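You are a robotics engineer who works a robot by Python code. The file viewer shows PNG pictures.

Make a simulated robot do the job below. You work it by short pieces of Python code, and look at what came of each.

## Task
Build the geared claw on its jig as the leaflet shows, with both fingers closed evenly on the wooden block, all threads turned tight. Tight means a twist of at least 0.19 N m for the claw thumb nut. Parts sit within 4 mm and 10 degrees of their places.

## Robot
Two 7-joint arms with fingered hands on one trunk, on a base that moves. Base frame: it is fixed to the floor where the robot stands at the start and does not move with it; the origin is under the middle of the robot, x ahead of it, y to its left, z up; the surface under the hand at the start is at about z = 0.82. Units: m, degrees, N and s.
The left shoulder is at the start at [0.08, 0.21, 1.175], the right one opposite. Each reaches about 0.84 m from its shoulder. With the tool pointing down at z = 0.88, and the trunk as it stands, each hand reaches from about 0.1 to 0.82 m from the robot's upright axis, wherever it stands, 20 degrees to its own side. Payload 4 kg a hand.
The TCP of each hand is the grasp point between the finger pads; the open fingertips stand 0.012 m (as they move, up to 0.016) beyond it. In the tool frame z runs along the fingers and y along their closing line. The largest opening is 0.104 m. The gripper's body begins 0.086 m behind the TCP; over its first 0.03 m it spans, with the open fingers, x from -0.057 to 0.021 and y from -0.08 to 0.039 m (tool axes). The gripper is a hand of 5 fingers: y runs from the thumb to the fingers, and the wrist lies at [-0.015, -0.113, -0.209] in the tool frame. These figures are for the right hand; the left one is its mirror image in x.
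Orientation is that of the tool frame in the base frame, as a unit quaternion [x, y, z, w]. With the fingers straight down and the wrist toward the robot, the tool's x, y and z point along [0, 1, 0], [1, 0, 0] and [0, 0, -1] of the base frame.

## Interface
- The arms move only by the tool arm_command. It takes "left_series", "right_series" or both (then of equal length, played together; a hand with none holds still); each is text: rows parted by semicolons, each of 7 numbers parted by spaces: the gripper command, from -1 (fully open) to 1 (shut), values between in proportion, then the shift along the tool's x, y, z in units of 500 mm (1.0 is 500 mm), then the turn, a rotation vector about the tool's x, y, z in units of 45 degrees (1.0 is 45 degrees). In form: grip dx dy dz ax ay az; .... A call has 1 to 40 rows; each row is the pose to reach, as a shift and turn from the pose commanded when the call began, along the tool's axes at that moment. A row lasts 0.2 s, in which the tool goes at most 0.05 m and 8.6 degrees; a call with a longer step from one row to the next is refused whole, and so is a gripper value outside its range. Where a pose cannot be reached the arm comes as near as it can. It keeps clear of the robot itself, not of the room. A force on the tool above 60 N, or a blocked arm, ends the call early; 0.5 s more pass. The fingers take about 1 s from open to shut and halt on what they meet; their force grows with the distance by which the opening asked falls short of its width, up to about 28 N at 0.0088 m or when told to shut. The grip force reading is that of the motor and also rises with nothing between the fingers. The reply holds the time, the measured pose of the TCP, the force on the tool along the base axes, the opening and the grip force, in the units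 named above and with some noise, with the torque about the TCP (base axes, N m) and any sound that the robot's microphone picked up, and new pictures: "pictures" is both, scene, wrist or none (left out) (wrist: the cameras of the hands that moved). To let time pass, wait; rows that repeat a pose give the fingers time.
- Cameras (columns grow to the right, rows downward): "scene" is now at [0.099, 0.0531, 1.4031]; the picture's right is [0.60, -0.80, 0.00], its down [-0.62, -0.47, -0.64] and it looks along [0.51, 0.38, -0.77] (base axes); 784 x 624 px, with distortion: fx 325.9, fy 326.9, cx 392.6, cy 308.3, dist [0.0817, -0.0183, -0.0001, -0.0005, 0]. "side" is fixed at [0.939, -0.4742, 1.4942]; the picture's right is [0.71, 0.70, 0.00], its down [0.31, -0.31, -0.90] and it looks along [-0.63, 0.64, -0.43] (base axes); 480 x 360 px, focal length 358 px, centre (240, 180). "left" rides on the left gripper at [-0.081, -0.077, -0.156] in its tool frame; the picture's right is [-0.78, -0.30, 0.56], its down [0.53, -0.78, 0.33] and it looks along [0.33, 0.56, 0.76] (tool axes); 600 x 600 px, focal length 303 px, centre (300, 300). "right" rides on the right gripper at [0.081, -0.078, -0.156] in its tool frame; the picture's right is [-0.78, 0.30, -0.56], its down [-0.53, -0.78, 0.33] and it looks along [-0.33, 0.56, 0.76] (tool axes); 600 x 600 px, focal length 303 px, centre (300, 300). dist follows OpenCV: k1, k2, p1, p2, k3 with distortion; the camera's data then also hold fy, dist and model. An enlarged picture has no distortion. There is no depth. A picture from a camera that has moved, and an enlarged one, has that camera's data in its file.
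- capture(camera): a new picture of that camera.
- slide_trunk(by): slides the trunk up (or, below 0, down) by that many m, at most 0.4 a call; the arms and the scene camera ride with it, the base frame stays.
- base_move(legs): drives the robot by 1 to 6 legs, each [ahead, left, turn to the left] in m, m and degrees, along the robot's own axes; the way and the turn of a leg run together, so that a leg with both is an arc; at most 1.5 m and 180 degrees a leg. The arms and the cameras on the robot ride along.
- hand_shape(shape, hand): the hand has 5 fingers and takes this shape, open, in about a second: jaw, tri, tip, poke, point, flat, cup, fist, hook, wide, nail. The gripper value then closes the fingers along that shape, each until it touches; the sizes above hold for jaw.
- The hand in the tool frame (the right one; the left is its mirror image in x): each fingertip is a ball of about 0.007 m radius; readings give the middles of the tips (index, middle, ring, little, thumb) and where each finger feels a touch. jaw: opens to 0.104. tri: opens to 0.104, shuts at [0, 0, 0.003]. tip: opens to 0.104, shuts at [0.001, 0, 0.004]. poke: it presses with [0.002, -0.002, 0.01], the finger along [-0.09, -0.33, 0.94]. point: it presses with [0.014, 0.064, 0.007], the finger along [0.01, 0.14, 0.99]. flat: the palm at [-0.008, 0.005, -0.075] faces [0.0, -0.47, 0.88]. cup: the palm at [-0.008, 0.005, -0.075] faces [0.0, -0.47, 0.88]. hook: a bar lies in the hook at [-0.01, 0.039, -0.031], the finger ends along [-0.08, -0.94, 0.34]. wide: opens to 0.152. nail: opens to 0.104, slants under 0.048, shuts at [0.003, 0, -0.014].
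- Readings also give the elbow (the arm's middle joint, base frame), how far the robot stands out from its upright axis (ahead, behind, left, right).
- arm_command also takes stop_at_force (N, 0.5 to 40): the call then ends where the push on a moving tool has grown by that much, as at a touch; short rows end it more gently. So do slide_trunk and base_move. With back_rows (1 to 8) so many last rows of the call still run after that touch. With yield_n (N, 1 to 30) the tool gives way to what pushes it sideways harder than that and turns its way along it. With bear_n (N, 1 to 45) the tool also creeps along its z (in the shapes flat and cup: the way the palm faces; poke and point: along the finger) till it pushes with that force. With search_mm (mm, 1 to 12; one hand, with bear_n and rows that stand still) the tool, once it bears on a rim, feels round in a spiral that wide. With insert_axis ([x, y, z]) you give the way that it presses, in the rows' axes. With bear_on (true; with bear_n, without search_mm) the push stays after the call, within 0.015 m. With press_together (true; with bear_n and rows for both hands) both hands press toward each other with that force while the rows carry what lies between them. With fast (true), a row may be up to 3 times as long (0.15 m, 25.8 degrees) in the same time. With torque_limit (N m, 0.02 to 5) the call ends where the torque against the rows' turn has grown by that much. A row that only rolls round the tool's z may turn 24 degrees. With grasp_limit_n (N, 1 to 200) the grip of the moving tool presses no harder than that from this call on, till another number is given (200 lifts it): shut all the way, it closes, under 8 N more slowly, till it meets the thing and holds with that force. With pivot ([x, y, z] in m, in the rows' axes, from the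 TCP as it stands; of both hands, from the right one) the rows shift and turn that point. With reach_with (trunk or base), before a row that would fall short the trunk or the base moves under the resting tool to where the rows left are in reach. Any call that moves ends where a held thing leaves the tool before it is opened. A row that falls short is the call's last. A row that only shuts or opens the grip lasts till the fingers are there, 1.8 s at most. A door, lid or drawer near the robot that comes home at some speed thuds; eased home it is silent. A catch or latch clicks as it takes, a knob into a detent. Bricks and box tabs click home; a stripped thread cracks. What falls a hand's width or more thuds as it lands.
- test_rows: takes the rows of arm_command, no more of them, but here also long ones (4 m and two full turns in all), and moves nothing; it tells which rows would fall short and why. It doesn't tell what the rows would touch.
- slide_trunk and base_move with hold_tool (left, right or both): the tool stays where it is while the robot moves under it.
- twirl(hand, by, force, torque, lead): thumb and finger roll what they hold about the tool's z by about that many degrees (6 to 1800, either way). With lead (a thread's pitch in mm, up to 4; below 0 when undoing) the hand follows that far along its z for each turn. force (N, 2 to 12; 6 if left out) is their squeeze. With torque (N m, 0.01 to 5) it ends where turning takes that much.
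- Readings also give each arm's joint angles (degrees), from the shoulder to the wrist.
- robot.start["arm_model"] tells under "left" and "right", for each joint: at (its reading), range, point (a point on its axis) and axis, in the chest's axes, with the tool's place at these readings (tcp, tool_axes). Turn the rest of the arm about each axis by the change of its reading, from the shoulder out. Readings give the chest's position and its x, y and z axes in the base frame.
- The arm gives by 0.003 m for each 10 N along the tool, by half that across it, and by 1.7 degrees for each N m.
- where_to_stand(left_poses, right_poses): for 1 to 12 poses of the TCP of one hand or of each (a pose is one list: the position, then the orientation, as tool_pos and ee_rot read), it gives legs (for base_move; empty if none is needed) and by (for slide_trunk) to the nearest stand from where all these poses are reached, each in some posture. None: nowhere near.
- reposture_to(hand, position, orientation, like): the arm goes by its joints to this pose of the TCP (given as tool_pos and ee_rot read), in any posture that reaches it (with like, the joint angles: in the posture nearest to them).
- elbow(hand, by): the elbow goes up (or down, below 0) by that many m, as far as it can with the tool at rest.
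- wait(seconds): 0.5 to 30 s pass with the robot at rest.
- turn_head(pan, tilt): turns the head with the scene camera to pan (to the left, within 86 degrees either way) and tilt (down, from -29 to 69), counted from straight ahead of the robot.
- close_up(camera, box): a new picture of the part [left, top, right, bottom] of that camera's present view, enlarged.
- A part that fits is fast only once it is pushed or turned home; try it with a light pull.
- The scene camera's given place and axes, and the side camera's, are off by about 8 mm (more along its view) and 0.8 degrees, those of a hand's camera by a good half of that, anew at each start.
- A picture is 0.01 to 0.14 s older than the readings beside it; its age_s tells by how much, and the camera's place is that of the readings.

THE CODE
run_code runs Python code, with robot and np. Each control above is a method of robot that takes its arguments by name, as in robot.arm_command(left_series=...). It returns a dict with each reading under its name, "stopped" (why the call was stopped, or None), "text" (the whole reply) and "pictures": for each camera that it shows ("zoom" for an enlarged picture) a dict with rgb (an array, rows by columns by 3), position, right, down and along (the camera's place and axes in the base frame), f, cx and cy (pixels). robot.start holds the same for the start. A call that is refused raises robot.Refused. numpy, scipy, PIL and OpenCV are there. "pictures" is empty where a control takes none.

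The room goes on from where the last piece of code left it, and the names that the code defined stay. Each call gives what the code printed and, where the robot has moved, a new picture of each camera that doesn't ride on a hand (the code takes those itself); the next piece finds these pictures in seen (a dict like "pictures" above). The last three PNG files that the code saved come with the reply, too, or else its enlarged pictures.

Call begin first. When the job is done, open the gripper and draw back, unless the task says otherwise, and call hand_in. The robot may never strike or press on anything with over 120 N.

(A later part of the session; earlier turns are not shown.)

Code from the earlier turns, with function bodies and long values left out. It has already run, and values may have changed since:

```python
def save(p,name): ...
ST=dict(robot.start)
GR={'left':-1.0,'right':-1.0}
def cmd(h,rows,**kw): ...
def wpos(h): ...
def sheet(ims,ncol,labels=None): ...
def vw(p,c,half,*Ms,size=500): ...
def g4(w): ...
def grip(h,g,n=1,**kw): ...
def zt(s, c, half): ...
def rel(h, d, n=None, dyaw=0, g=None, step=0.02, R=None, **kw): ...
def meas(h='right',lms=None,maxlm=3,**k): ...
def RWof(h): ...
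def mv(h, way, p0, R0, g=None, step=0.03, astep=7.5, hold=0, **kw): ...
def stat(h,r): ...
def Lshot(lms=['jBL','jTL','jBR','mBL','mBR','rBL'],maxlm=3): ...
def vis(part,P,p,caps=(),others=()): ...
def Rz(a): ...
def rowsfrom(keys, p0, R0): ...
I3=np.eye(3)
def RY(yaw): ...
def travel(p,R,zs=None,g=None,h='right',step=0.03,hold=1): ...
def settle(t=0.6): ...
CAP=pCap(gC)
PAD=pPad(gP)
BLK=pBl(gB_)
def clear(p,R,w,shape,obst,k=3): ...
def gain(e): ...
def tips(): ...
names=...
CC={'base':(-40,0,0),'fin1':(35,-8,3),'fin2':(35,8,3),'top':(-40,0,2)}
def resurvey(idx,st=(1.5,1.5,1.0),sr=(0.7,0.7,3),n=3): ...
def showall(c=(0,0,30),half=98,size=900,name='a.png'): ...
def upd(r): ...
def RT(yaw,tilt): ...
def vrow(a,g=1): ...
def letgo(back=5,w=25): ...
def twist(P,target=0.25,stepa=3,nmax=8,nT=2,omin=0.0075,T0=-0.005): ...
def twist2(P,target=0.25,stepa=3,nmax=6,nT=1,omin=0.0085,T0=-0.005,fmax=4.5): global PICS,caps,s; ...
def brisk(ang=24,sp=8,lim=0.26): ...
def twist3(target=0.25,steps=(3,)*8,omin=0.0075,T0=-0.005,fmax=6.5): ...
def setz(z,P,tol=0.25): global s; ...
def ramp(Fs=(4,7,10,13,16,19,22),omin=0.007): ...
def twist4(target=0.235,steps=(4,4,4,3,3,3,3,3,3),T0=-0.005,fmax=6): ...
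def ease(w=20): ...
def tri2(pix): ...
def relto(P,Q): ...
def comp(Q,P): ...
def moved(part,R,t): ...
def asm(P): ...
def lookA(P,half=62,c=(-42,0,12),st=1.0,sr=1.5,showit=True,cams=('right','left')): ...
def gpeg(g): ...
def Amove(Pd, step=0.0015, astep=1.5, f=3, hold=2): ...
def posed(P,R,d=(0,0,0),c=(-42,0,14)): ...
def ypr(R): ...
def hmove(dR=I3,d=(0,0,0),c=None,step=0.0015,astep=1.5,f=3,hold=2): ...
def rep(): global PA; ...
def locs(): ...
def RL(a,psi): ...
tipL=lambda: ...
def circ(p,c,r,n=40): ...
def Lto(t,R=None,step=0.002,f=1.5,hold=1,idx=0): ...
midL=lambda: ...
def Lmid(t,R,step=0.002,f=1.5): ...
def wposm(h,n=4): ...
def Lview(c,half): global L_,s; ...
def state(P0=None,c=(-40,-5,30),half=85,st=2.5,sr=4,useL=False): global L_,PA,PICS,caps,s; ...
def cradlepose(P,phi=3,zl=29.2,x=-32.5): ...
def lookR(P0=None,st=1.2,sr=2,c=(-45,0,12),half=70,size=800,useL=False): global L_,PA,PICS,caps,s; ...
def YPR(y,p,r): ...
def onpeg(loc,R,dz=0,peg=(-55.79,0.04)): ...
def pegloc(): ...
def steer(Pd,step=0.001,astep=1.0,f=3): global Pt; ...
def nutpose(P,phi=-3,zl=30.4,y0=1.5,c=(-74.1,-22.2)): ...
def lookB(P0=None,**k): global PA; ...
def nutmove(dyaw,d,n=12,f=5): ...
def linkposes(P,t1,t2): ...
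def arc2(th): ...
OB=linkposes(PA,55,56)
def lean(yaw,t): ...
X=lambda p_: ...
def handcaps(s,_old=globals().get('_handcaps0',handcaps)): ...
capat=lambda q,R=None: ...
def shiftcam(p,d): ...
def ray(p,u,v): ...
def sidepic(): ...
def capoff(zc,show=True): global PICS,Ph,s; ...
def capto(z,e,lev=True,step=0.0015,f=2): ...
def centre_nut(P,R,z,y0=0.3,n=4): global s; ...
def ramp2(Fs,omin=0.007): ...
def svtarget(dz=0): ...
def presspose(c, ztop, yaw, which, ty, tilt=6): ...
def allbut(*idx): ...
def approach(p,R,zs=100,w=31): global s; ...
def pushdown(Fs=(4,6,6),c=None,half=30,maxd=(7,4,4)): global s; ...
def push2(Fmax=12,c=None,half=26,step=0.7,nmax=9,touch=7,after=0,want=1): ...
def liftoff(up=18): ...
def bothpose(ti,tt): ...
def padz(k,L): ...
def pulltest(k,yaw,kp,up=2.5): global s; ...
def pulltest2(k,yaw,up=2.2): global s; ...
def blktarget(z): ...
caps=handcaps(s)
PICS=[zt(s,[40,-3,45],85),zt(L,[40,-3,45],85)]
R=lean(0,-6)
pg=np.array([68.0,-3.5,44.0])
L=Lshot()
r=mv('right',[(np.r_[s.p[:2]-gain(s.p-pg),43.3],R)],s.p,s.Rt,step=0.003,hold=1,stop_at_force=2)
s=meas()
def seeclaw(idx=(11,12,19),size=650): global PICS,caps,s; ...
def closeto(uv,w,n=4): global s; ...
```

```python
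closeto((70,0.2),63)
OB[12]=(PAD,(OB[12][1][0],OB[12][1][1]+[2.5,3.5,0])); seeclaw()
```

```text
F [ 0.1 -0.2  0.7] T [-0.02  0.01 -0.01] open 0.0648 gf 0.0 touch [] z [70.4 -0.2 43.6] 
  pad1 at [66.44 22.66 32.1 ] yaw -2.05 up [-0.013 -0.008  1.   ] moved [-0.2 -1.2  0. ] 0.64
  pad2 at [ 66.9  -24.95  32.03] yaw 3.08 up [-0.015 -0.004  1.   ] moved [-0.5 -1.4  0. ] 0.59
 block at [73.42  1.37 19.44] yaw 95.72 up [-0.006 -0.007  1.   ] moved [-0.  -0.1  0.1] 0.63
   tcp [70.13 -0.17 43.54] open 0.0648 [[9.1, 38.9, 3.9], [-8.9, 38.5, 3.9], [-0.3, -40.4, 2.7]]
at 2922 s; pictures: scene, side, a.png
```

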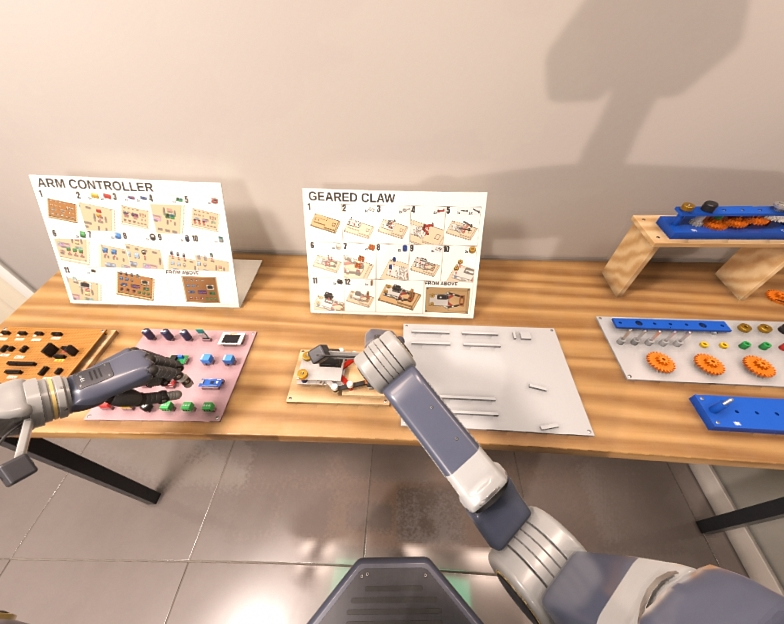

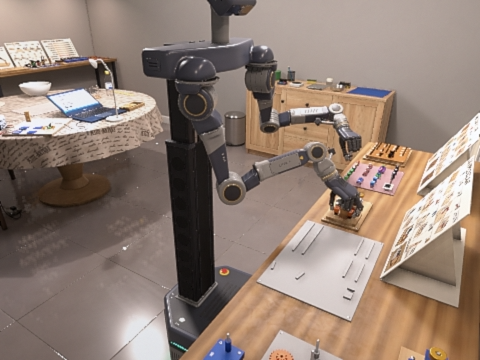

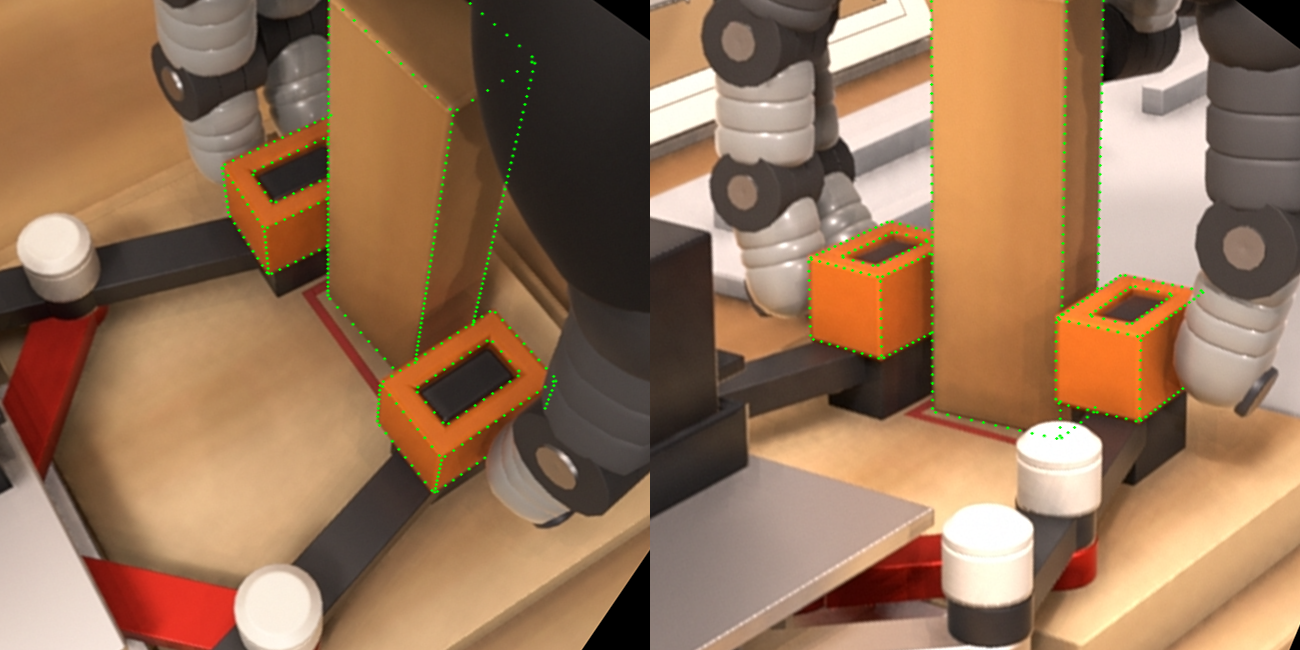

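```python
closeto((70.8,0.4),58)
OB[12]=(PAD,(OB[12][1][0],OB[12][1][1]+[2,2.7,0])); OB[11]=(PAD,(OB[11][1][0],OB[11][1][1]+[1,-1.5,0])); seeclaw()
```

```text
F [0.  0.2 0.2] T [-0.02  0.01  0.02] open 0.0592 gf 0.0 touch [] z [71.7  0.9 43.3] 
  pad1 at [66.82 21.78 32.12] yaw -3.06 up [-0.013 -0.013  1.   ] moved [-0.6  0.6  0. ] 0.64
  pad2 at [ 68.77 -21.75  32.1 ] yaw 3.48 up [-0.009 -0.006  1.   ] moved [-0.1  0.5  0.1] 0.64
 block at [73.55  1.22 19.42] yaw 95.44 up [-0.005 -0.008  1.   ] moved [ 0.1 -0.2 -0. ] 0.62
   tcp [70.76  0.53 43.33] open 0.0592 [[8.1, 35.7, 3.2], [-8.8, 36.2, 3.4], [-0.3, -36.4, 3.7]]
at 2924 s; pictures: scene, side, a.png
```

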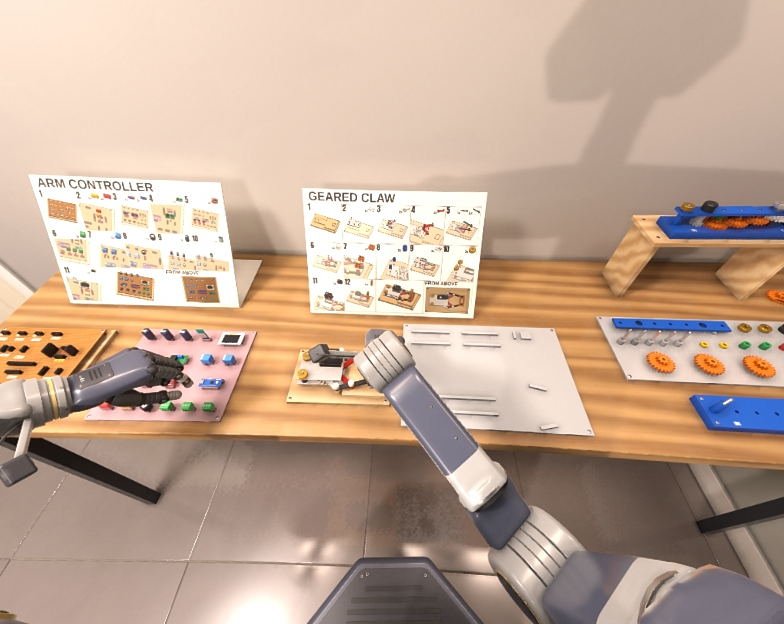

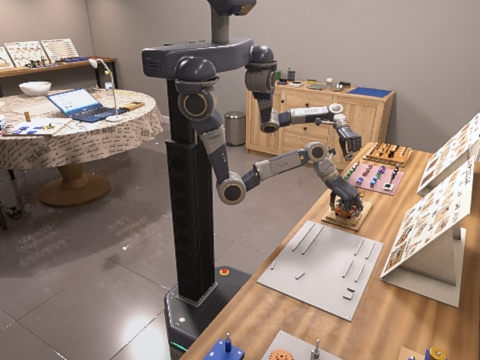

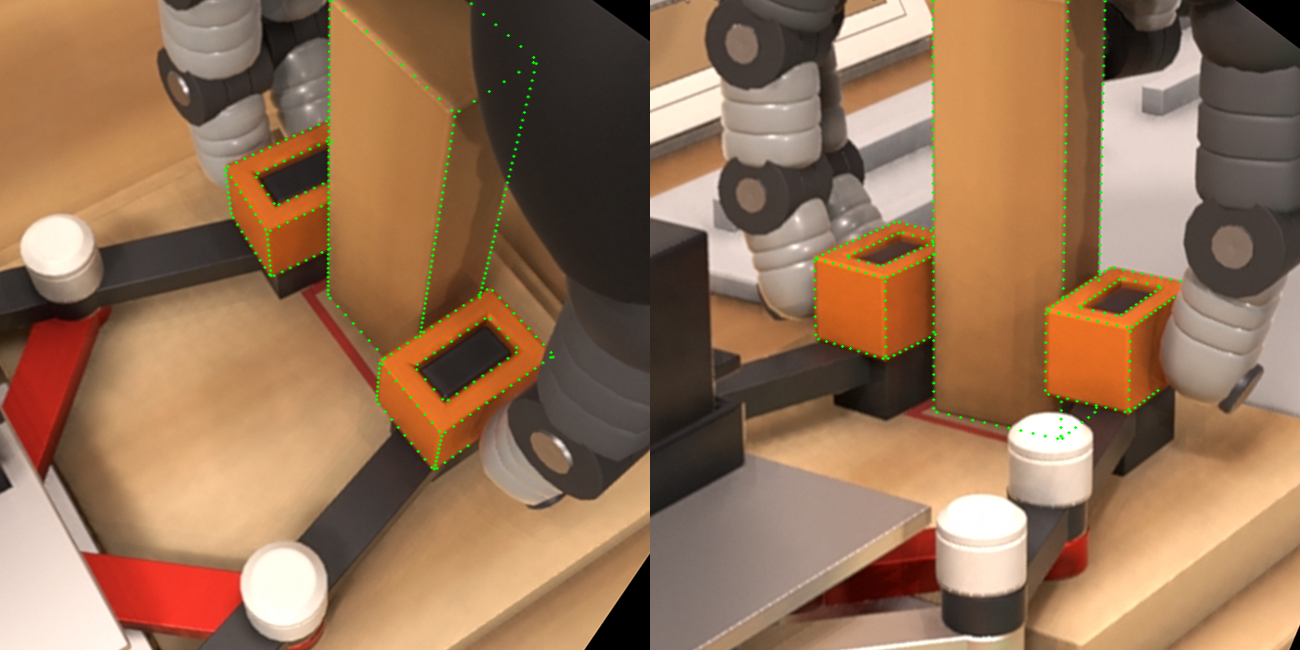

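```python
r=grip('right',g4(82),4); stat('right',r)
r=rel('right',[0,0,85],step=0.007,hold=1,stop_at_force=2.5); stat('right',r); assert not r['stopped']
travel([10,0,128],RY(5),g=-1); r=grip('right',-1,3); settle(0.6)
s=meas(); L=Lshot(); caps=handcaps(s); PICS=[zt(s,[25,0,40],88),zt(L,[25,0,40],88)]
OB[10]=(CAP,(I3,np.array([-3.5,-43,32.4]))); OB[9]=(CAP,(I3,np.array([27.5,-35,32.4]))); OB[7]=(CAP,(I3,np.array([26.3,34.3,32.8])))
resurvey([8,10,7,9,11,12,19,18],st=(1.8,1.8,0.25),sr=(0.4,0.4,3),n=3); showall(c=(25,0,40),half=84,size=750)
T_=[]
for i in range(4): r=settle(0.5); T_.append(tips())
T_=np.mean(T_,0); print(T_.round(1),ST['right_opening'])
```

```text
F [ 0.  -0.1  0.1] T [ 0.   -0.03  0.  ] open 0.0842 gf 0.2 touch [] z [71.7  0.9 43.3] 
  F [-0.  -0.2  0.6] T [-0.01  0.01  0.02] open 0.0842 gf 0.1 touch [] z [ 70.7   1.  128.3] 
right t=2930 W [  8.8  -0.4 127.9] yaw 4.9 z [-0.003 -0.008 -1.   ] F [-0.4 -0.1  0. ] T [ 0.01 -0.01 -0.01] open 0.0977 gf 0.1 | stop: None
  cap2 at [-4.09 43.65 32.43] yaw -2.24 up [-0.011 -0.009  1.   ] moved [0.8 0.1 0. ] 0.48
  cap4 at [ -2.41 -42.4   32.47] yaw -1.71 up [-0.01   0.001  1.   ] moved [1.1 0.6 0.1] 0.49
  cap1 at [25.79 34.9  32.82] yaw -0.10 up [-0.     0.002  1.   ] moved [-0.5  0.6  0. ] 0.31
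  cap3 at [ 27.71 -34.62  32.19] yaw 1.17 up [-0.011  0.003  1.   ] moved [ 0.2  0.4 -0.2] 0.51
  pad1 at [66.89 21.78 32.2 ] yaw -3.00 up [-0.015 -0.01   1.   ] moved [ 0.1 -0.   0.1] 0.63
  pad2 at [ 69.2  -21.43  31.77] yaw 3.70 up [-0.007 -0.015  1.   ] moved [ 0.4  0.3 -0.3] 0.35
 block at [73.63  1.19 19.44] yaw 96.11 up [-0.017 -0.011  1.   ] moved [ 0.1 -0.   0. ] 0.44
 servo at [-31.92  14.33  37.16] yaw 0.08 up [0.003 0.002 1.   ] moved [-0.3  0.3  0. ] 0.54
[[  8.7  57.7   3.3]
 [ -8.9  58.9   3.4]
 [  0.5 -59.6   1.4]] 0.0977
at 2936 s; pictures: scene, side, a.png
```

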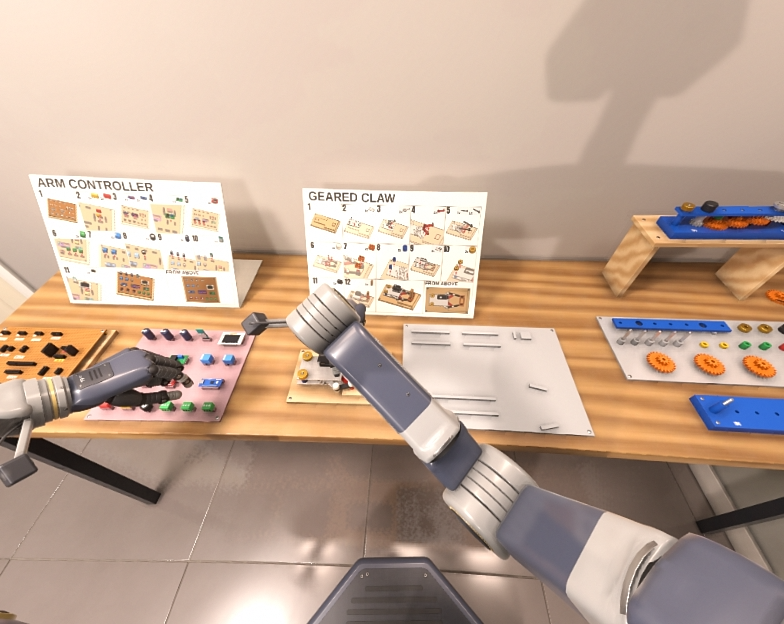

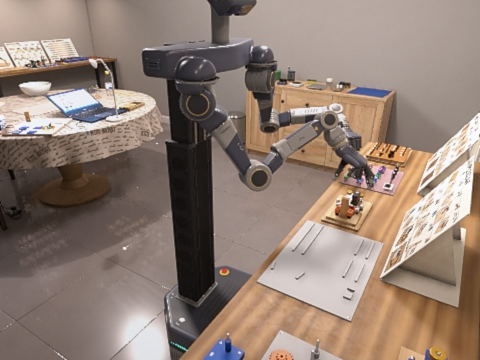

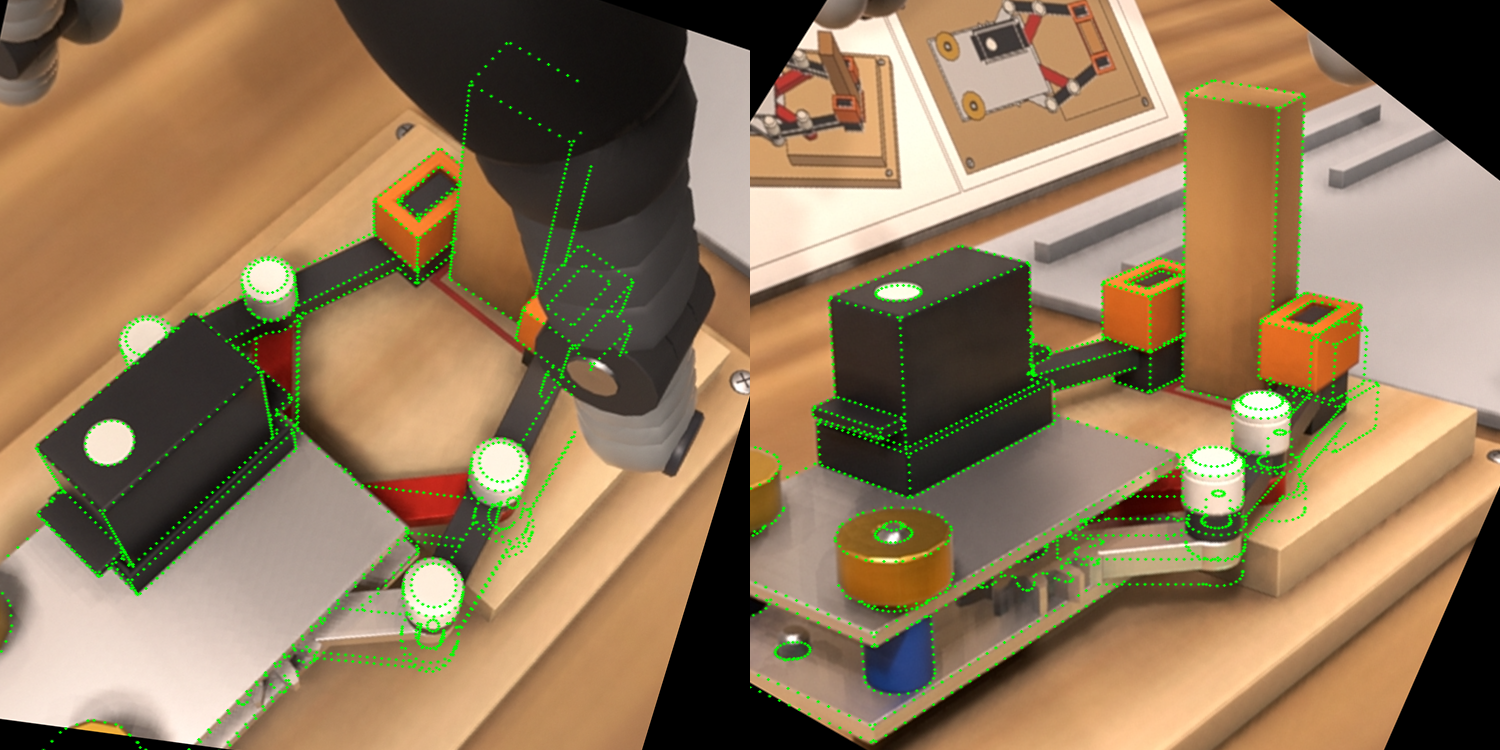

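```python
c2=OB[8][1][1]; c4=OB[10][1][1]
lp=linkposes((Rz(-0.2),np.array([-0.2,0.1,19.15])),45.5,43)
for k in range(1,7): OB[k]=lp[k]
p,R,yaw=bothpose(T_[1],T_[2]); pg=np.r_[p[0]-3.5,p[1],41.0]; print(pg.round(1),round(yaw,1))
print(clear(pg,R,103,'tri',allbut(),5)); print(clear(pg+[4.5,0,0],R,87,'tri',allbut(8,10,1,2,5,6),4))
r=mv('right',[(np.r_[pg[:2],100],R)],s.p,s.Rt,step=0.008,astep=3,hold=1,stop_at_force=2); settle(0.5); s=meas(); print(s.p)
for z in (68,54):
    r=mv('right',[(np.r_[s.p[:2]-gain(s.p-pg),z],R)],s.p,s.Rt,step=0.004,hold=1,stop_at_force=2); stat('right',r); settle(0.5); s=meas(); print((s.p-pg).round(2),[o[0] for o in s.ob]); assert not r['stopped']
L=Lshot(); save(sheet([vw(zt(S_,[0,0,55],76),[0,0,55],72,size=750) for S_ in (s,L)],2),'a.png'); print([(s.p+s.Rt@t).round(1) for t in T_])
```

```text
[-11.    0.6  41. ] 5.7
[('cap4', 1.8), ('fin2', 2.1), ('gear2', 2.7), ('cap2', 2.9), ('fin1', 3.2)]
[('servo', 11.5), ('cap3', 12.2), ('base', 12.4), ('top', 13.0)]
[ -9.66     1.0825 100.7382]
  F [-0.3 -1.1 -0.4] T [ 0.    0.02 -0.02] open 0.0977 gf 0.1 touch [] z [-10.5   1.2  67.1] 
[ 0.37  0.79 26.04] ['jBL', 'jTL', 'jBR']
  F [-0.8  0.1  0.1] T [-0.03  0.01 -0.02] open 0.0977 gf 0.1 touch [] z [-9.9  0.3 54.7] 
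[ 1.19  0.42 13.72] ['jBL', 'jTL', 'jBR']
[array([-24. ,  57.6,  51.6]), array([-6.6, 60.5, 51.5]), array([ -4.6, -58.4,  53.2])]
at 2946 s; pictures: scene, side, a.png
```

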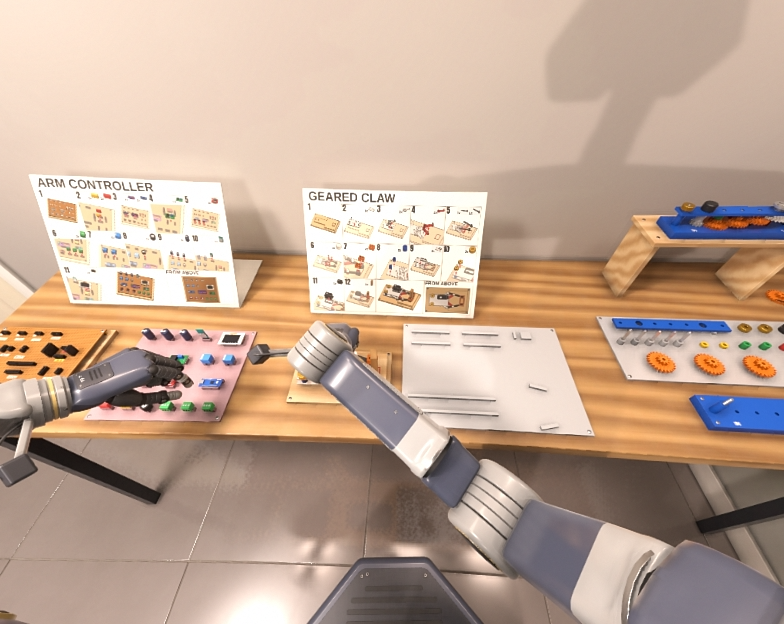

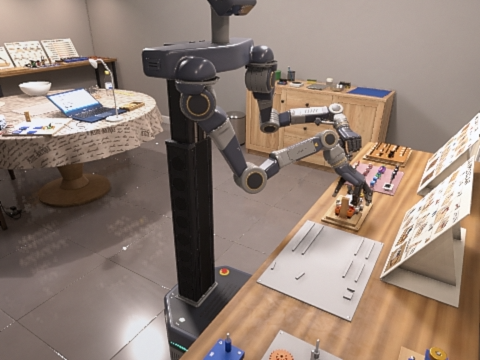

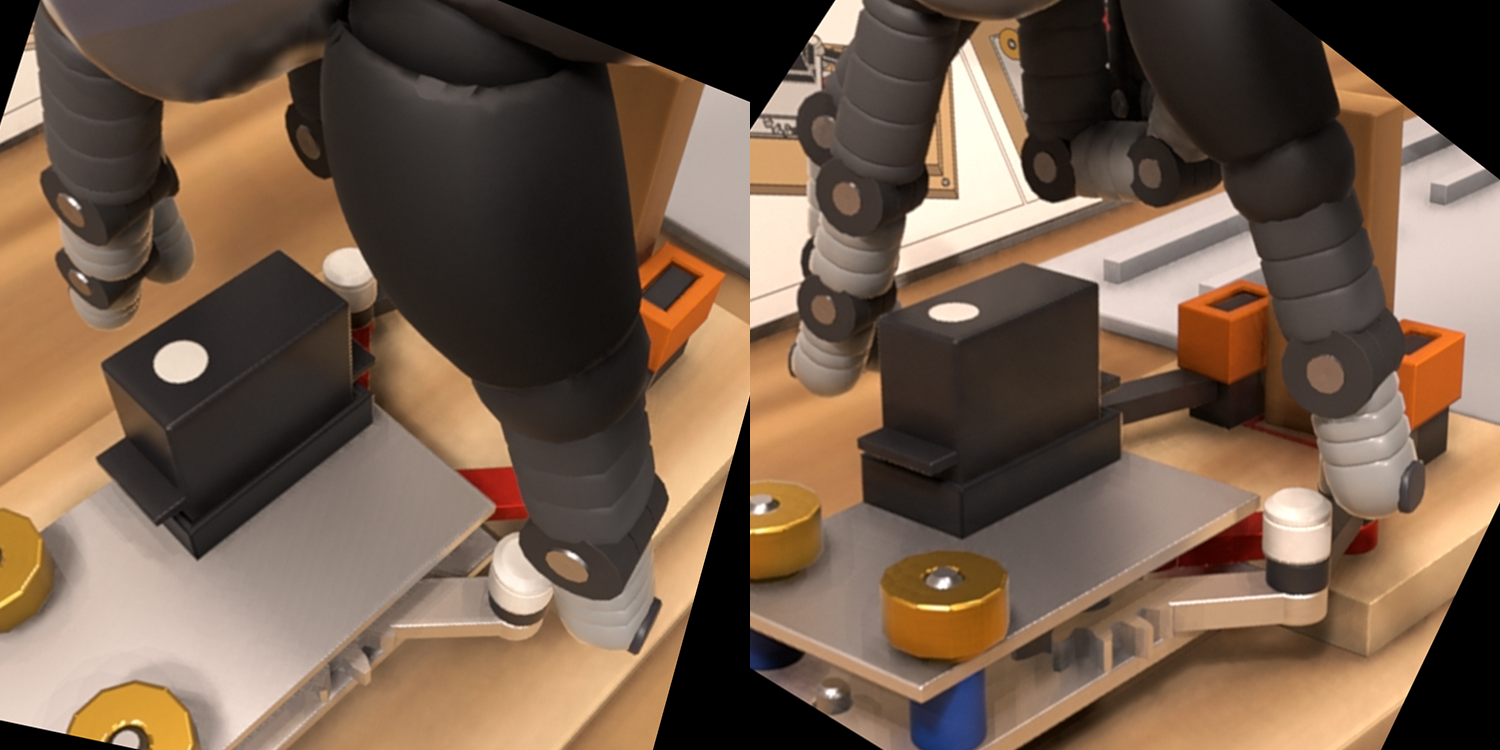

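```python
pg=np.array([-11.5,0.2,41.0])
r=mv('right',[(np.r_[s.p[:2]-gain(s.p-pg),s.p[2]-2],R),(np.r_[s.p[:2]-gain(s.p-pg),41.0],R)],s.p,s.Rt,step=0.0025,hold=1,stop_at_force=2); stat('right',r); settle(0.5); s=meas(); print((s.p-pg).round(2)); assert not r['stopped']
def closeto(uv,w,z,n=4):
    global s
    p0=s.p; p1=np.r_[uv,z]
    keys=[(p0+(p1-p0)*k/n,R,g4(w)) for k in range(1,n+1)]
    r=cmd('right',rowsfrom(keys+[keys[-1]]*3,s.p,s.Rt),grasp_limit_n=3,stop_at_force=4); r=settle(0.5); stat('right',r); s=meas(); print('   tcp',s.p.round(2),[(s.p+s.Rt@np.array(t)).round(1).tolist() for t in tips()[1:]])
def seeall(idx,size=750):
    global s,caps,PICS
    s=meas(); L=Lshot(); caps=handcaps(s); PICS=[zt(s,[25,0,42],84),zt(L,[25,0,42],84)]
    resurvey(idx,st=(2,2,0.2),sr=(0.3,0.3,3),n=3)
    save(sheet([vw(p_,[28,0,42],72,np.vstack([vis(OB[k][0],OB[k][1],p_,caps,[o for j,o in enumerate(OB) if j!=k and j not in(1,2,3,4,5,6)]) for k in idx]),size=size) for p_ in PICS],2),'a.png')
closeto((-11.2,0.2),97,41.0)
closeto((-9.8,0.1),92,41.0)
OB[10]=(CAP,(I3,OB[10][1][1]+[1.2,1.6,0])); seeall([10,9,11,12,19])
```

```text
F [0.8 0.1 0.9] T [-0.01 -0.05  0.  ] open 0.0977 gf 0.1 touch [] z [-12.2   1.8  39.8] 
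[-0.3   0.82 -0.15]
  F [ 0.1  0.  -0.2] T [0.   0.02 0.  ] open 0.0969 gf 0.0 touch [] z [-11.    1.2  40.3] 
   tcp [-11.59   0.41  41.02] [[-7.8, 56.6, 37.3], [-6.4, -56.9, 39.5]]
  F [0.  0.  0.2] T [-0.04 -0.01 -0.02] open 0.0933 gf 0.0 touch [] z [-10.4   0.2  40. ] 
   tcp [-9.86  0.04 40.8 ] [[-5.7, 53.8, 36.4], [-4.5, -54.2, 39.1]]
  cap4 at [  1.63 -37.69  31.86] yaw 5.90 up [-0.007  0.013  1.   ] moved [ 2.8  3.1 -0.6] 0.24
  cap3 at [ 26.89 -35.35  32.02] yaw -15.21 up [-0.009  0.006  1.   ] moved [-0.8 -0.7 -0.2] 0.22
  pad1 at [71.89 22.44 31.54] yaw -2.50 up [-0.019 -0.004  1.   ] moved [ 5.   0.7 -0.7] 0.22
  pad2 at [ 71.6  -21.98  31.82] yaw 1.77 up [-0.007 -0.014  1.   ] moved [ 2.4 -0.6  0.1] 0.70
 block at [70.43  5.83 19.53] yaw 105.39 up [-0.019 -0.002  1.   ] moved [-3.2  4.6  0.1] 0.14
at 2955 s; pictures: scene, side, a.png
```

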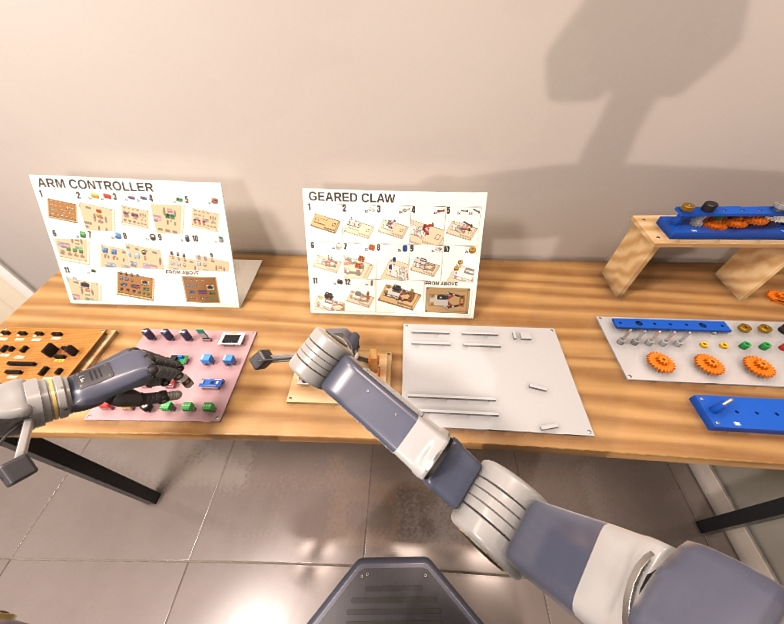

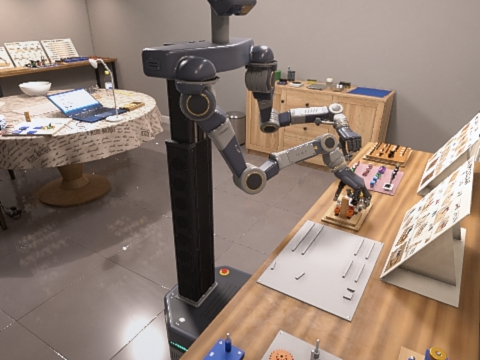

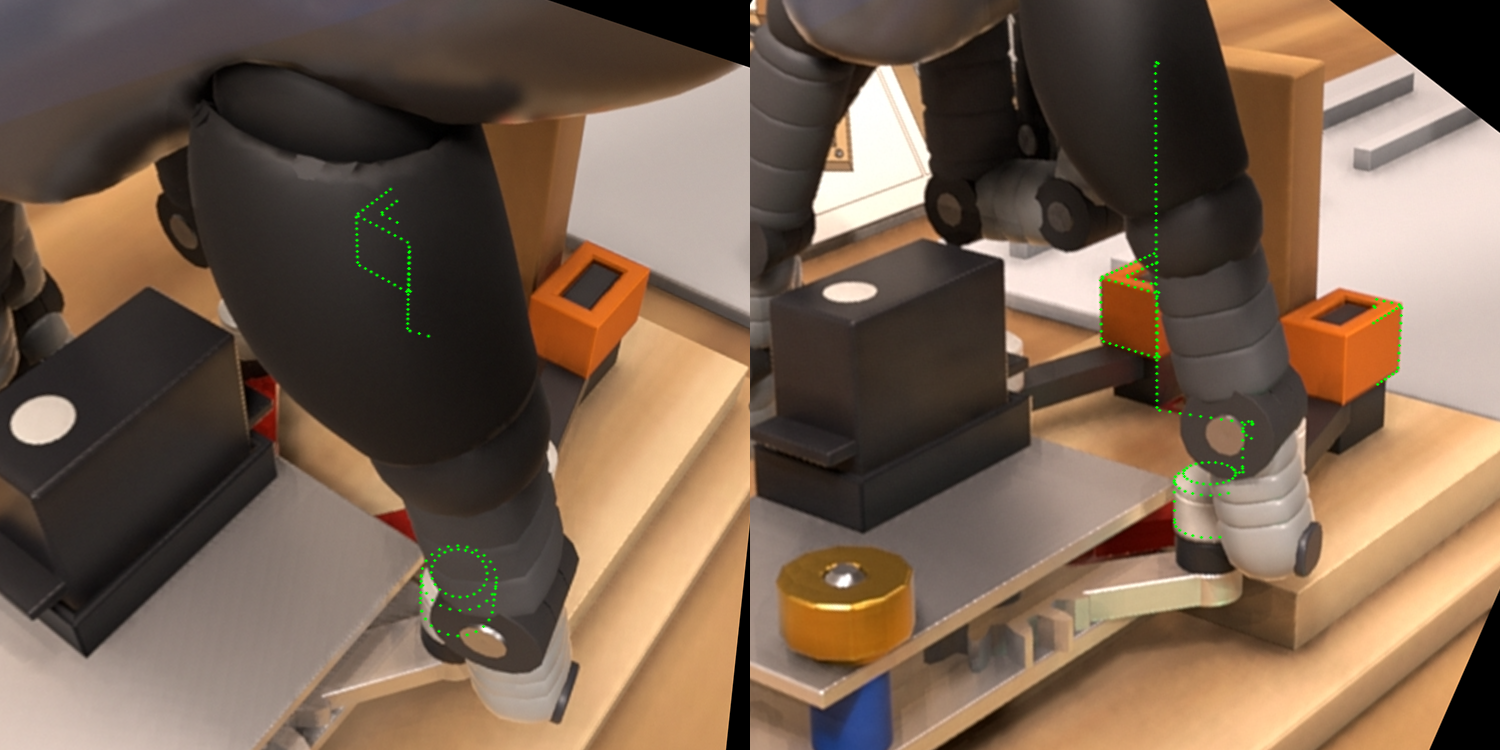

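```python
r=grip('right',-1,4); stat('right',r)
r=rel('right',[-1,0,85],step=0.008,hold=1,stop_at_force=2.5); stat('right',r); assert not r['stopped']
travel([55,35,135],RY(0),g=g4(30)); r=grip('right',g4(30),3); settle(0.6)
OB[19]=(BLK,(Rz(95),np.array([73.6,1.2,19.35])))
lp=linkposes((Rz(-0.2),np.array([-0.2,0.1,19.15])),39,38)
for k in range(1,11): OB[k]=lp[k]
OB[11]=(PAD,(Rz(-1),np.array([70.5,22,32.05]))); OB[12]=(PAD,(Rz(1.5),np.array([71.5,-22,32])))
def fullsurvey(size=800):
    global s,caps,PICS
    s=meas(); L=Lshot(); caps=handcaps(s); PICS=[zt(s,[25,0,42],88),zt(L,[25,0,42],88)]; print([o[0] for o in s.ob])
    resurvey([19,11,12,8,10,7,9],st=(2,2,0.2),sr=(0.3,0.3,3),n=3)
    for k,ax in ((8,(-32.2,15.1)),(10,(-32.2,-14.9)),(7,(-0.2,9.1)),(9,(-0.2,-8.9))):
        d=OB[k][1][1][:2]-ax; print('  ',names[k],'angle %.1f r %.1f'%(abs(np.degrees(np.arctan2(d[1],d[0]))),np.linalg.norm(d)),end='')
    print()
    save(sheet([vw(p_,[28,0,45],76,np.vstack([vis(OB[k][0],OB[k][1],p_,caps,[o for j,o in enumerate(OB) if j!=k and j not in(1,2,3,4,5,6)]) for k in (19,11,12,8,10,7,9)]),size=size) for p_ in PICS],2),'a.png')
fullsurvey()
```

```text
F [-0.3 -0.  -0.1] T [-0.03 -0.02 -0.02] open 0.1039 gf 0.0 touch [] z [-10.4   0.2  40. ] 
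  F [-0.2 -0.5  1.2] T [0.02 0.01 0.01] open 0.1039 gf 0.0 touch [] z [-11.    1.6 125.4] 
right t=2962 W [ 57.6  34.4 133.7] yaw 0.5 z [ 0.007 -0.005 -1.   ] F [-0.1  0.5 -0.8] T [-0.01  0.02  0.  ] open 0.034 gf 2.0 | stop: None
['jBR', 'jTL', 'jTR']
 block at [73.4   0.9  19.33] yaw 95.43 up [-0.005 -0.002  1.   ] moved [-0.2 -0.3 -0. ] 0.59
  pad1 at [69.99 21.41 32.22] yaw -0.58 up [-0.008 -0.002  1.   ] moved [-0.5 -0.6  0.2] 0.63
  pad2 at [ 71.96 -21.7   31.93] yaw 0.19 up [-0.007 -0.015  1.   ] moved [ 0.5  0.3 -0.1] 0.63
  cap2 at [-1.17 40.4  32.35] yaw -0.37 up [-0.001  0.     1.   ] moved [-0.2  0.1  0. ] 0.68
  cap4 at [  0.23 -38.75  32.53] yaw -0.67 up [-0.012 -0.002  1.   ] moved [1.1 0.8 0.2] 0.51
  cap1 at [28.46 33.21 32.36] yaw -2.71 up [-0.01   0.006  1.   ] moved [-2.5 -1.   0. ] 0.55
  cap3 at [ 29.59 -32.58  32.3 ] yaw -0.08 up [-0.001  0.     1.   ] moved [-1.6  1.1 -0.1] 0.49
   cap2 angle 39.2 r 40.0   cap4 angle 36.3 r 40.3   cap1 angle 40.1 r 37.5   cap3 angle 38.5 r 38.1
at 2963 s; pictures: scene, side, a.png
```

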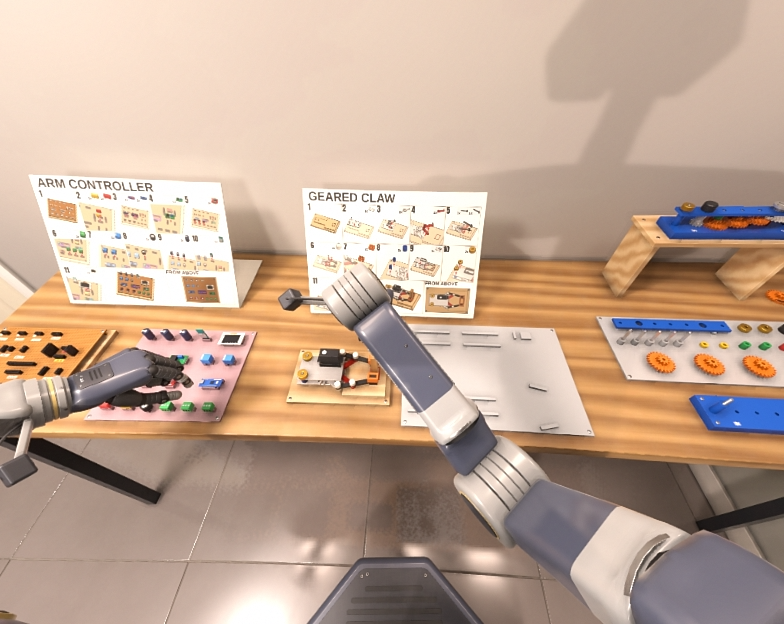

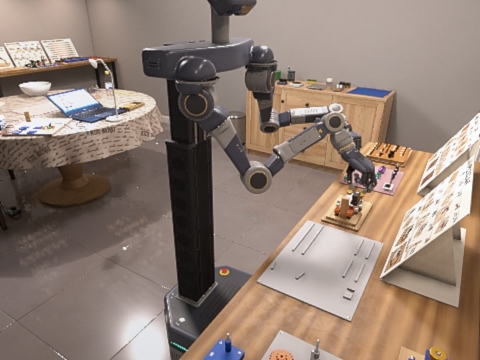

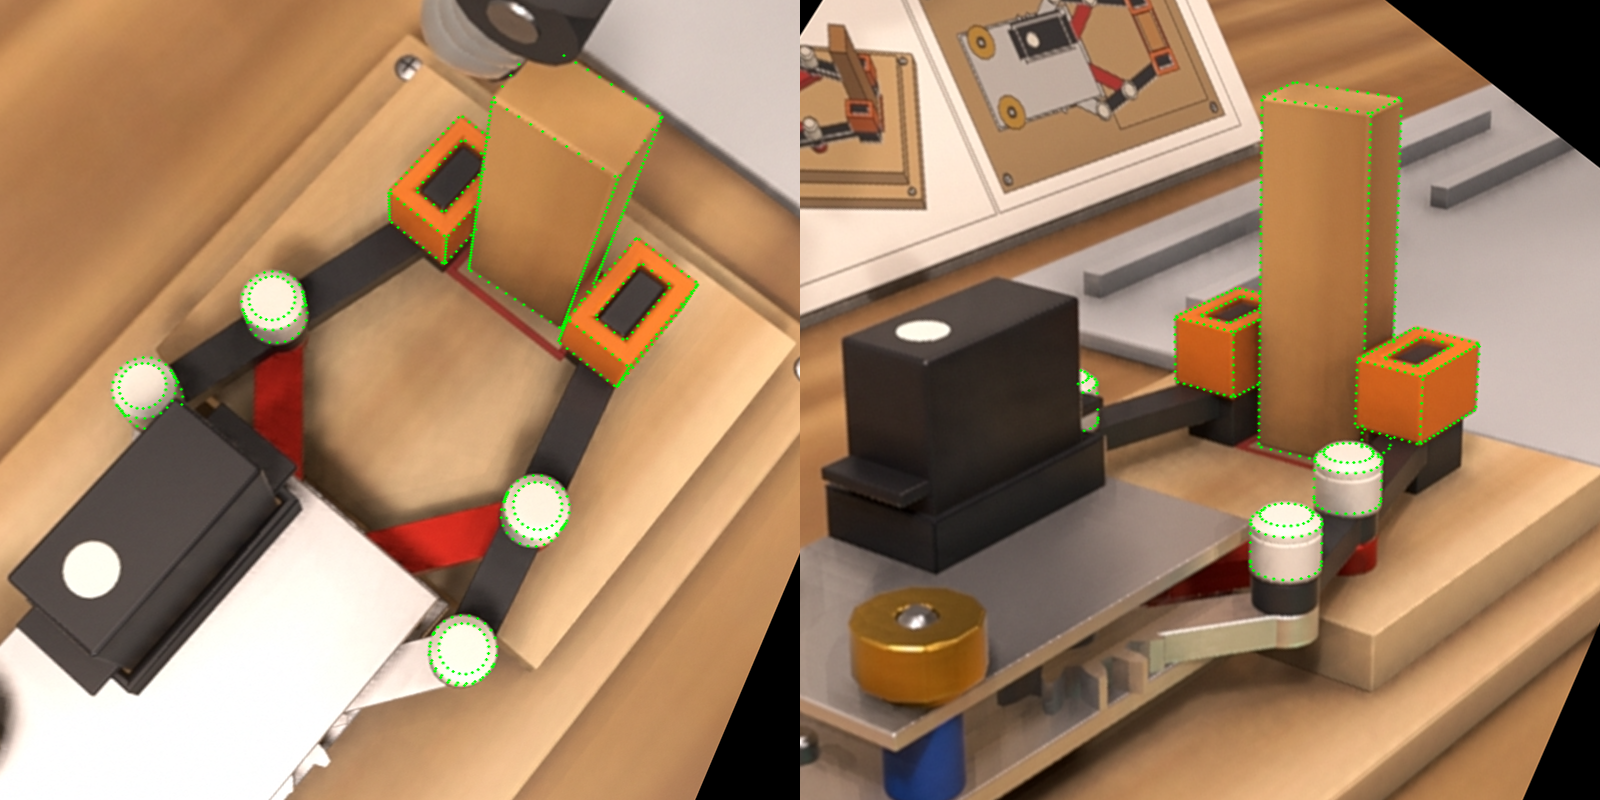

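```python
R=RY(5.7); pg=np.array([-9.6,-0.4,41.0])
travel(np.r_[pg[:2],122],R,g=-1); r=grip('right',-1,4); settle(0.5); s=meas()
for z in (70,54):
    r=mv('right',[(np.r_[s.p[:2]-gain(s.p-pg),z],R)],s.p,s.Rt,step=0.005,hold=1,stop_at_force=2); settle(0.5); s=meas(); print((s.p-pg).round(2),[o[0] for o in s.ob]); assert not r['stopped']
r=mv('right',[(np.r_[s.p[:2]-gain(s.p-pg),s.p[2]-2],R),(np.r_[s.p[:2]-gain(s.p-pg),41.0],R)],s.p,s.Rt,step=0.0025,hold=1,stop_at_force=2); stat('right',r); settle(0.5); s=meas(); print((s.p-pg).round(2)); assert not r['stopped']
closeto((-9.6,-0.7),96,41.0)
if abs(s.p[1]+0.7)>0.6 or abs(s.p[0]+9.6)>1: closeto(s.p[:2]-gain(s.p-[-9.6,-0.7,41]),96,41.0)
closeto((-8.9,s.p[1]),89,41.0)
r=grip('right',-1,4); stat('right',r)
r=rel('right',[-1,0,85],step=0.008,hold=1,stop_at_force=2.5); stat('right',r); assert not r['stopped']
travel([55,35,135],RY(0),g=g4(30)); r=grip('right',g4(30),3); settle(0.6)
OB[8]=(CAP,(I3,OB[8][1][1]+[1.3,-1.8,0])); OB[7]=(CAP,(I3,OB[7][1][1]+[1.3,-1.5,0])); OB[11]=(PAD,(OB[11][1][0],OB[11][1][1]+[1.5,-0.5,0]))
fullsurvey()
```

```text
right t=2964 W [-14.3  -0.4 122.1] yaw 5.4 z [-0.004 -0.001 -1.   ] F [-0.1 -0.3 -0.1] T [0.   0.01 0.02] open 0.0981 gf 0.1 | stop: None
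[ 2.22 -1.41 30.37] ['jBL', 'jTL', 'jBR']
[-0.54  0.34 12.81] ['jBL', 'jTL', 'jBR']
  F [ 0.6 -1.2 -0.6] T [ 0.02 -0.01  0.  ] open 0.0981 gf 0.1 touch [] z [-9.5  0.4 41.9] 
[-0.39  0.43  0.61]
  F [-0.  -0.5 -0.2] T [-0.01  0.   -0.01] open 0.0947 gf 0.1 touch [] z [-10.2   0.8  41.5] 
   tcp [-9.95  0.11 40.91] [[-6.6, 55.1, 36.9], [-5.4, -56.7, 37.8]]
  F [ 0.1 -0.   0.3] T [ 0.04  0.   -0.02] open 0.0947 gf 0.1 touch [] z [-9.1  0.2 39.5] 
   tcp [-9.38 -0.14 40.72] [[-6.3, 54.8, 36.2], [-4.5, -56.9, 38.1]]
  F [-0.4 -0.3  0.2] T [-0.    0.04  0.02] open 0.0911 gf 0.0 touch [] z [-7.8 -0.5 40.6] 
   tcp [-8.34 -1.06 41.21] [[-4.4, 51.6, 37.6], [-2.5, -53.7, 37.4]]
  F [0.  0.2 0.1] T [ 0.01 -0.02 -0.01] open 0.0993 gf 0.0 touch [] z [-7.8 -0.5 40.6] 
  F [-0.6 -0.2  0.1] T [ 0.03 -0.02 -0.02] open 0.0993 gf 0.1 touch [] z [-10.3  -0.2 126.2] 
right t=2990 W [ 55.3  36.  135. ] yaw -0.1 z [-0.003  0.    -1.   ] F [-0.2 -0.1 -0.2] T [ 0.02 -0.    0.01] open 0.0402 gf 2.5 | stop: None
['rBL', 'jBR', 'jTL']
 block at [73.45  0.9  19.34] yaw 95.39 up [-0.006 -0.003  1.   ] moved [0.1 0.  0. ] 0.60
  pad1 at [71.23 21.3  32.18] yaw 0.23 up [-0.011 -0.007  1.   ] moved [-0.3  0.4 -0. ] 0.62
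  pad2 at [ 73.29 -21.29  31.86] yaw -0.56 up [-0.008 -0.014  1.   ] moved [ 1.3  0.4 -0.1] 0.62
  cap2 at [-0.17 39.2  32.41] yaw -1.64 up [-0.009  0.003  1.   ] moved [-0.3  0.6  0.1] 0.66
  cap4 at [  1.37 -37.52  32.54] yaw -0.60 up [-0.012 -0.001  1.   ] moved [1.1 1.2 0. ] 0.47
  cap1 at [29.35 32.4  32.42] yaw -0.00 up [-0.     0.001  1.   ] moved [-0.4  0.7  0.1] 0.53
  cap3 at [ 30.84 -31.57  32.12] yaw -0.79 up [-0.011  0.002  1.   ] moved [ 1.3  1.  -0.2] 0.47
   cap2 angle 37.0 r 40.1   cap4 angle 34.0 r 40.5   cap1 angle 38.3 r 37.6   cap3 angle 36.1 r 38.4
at 2992 s; pictures: scene, side, a.png
```

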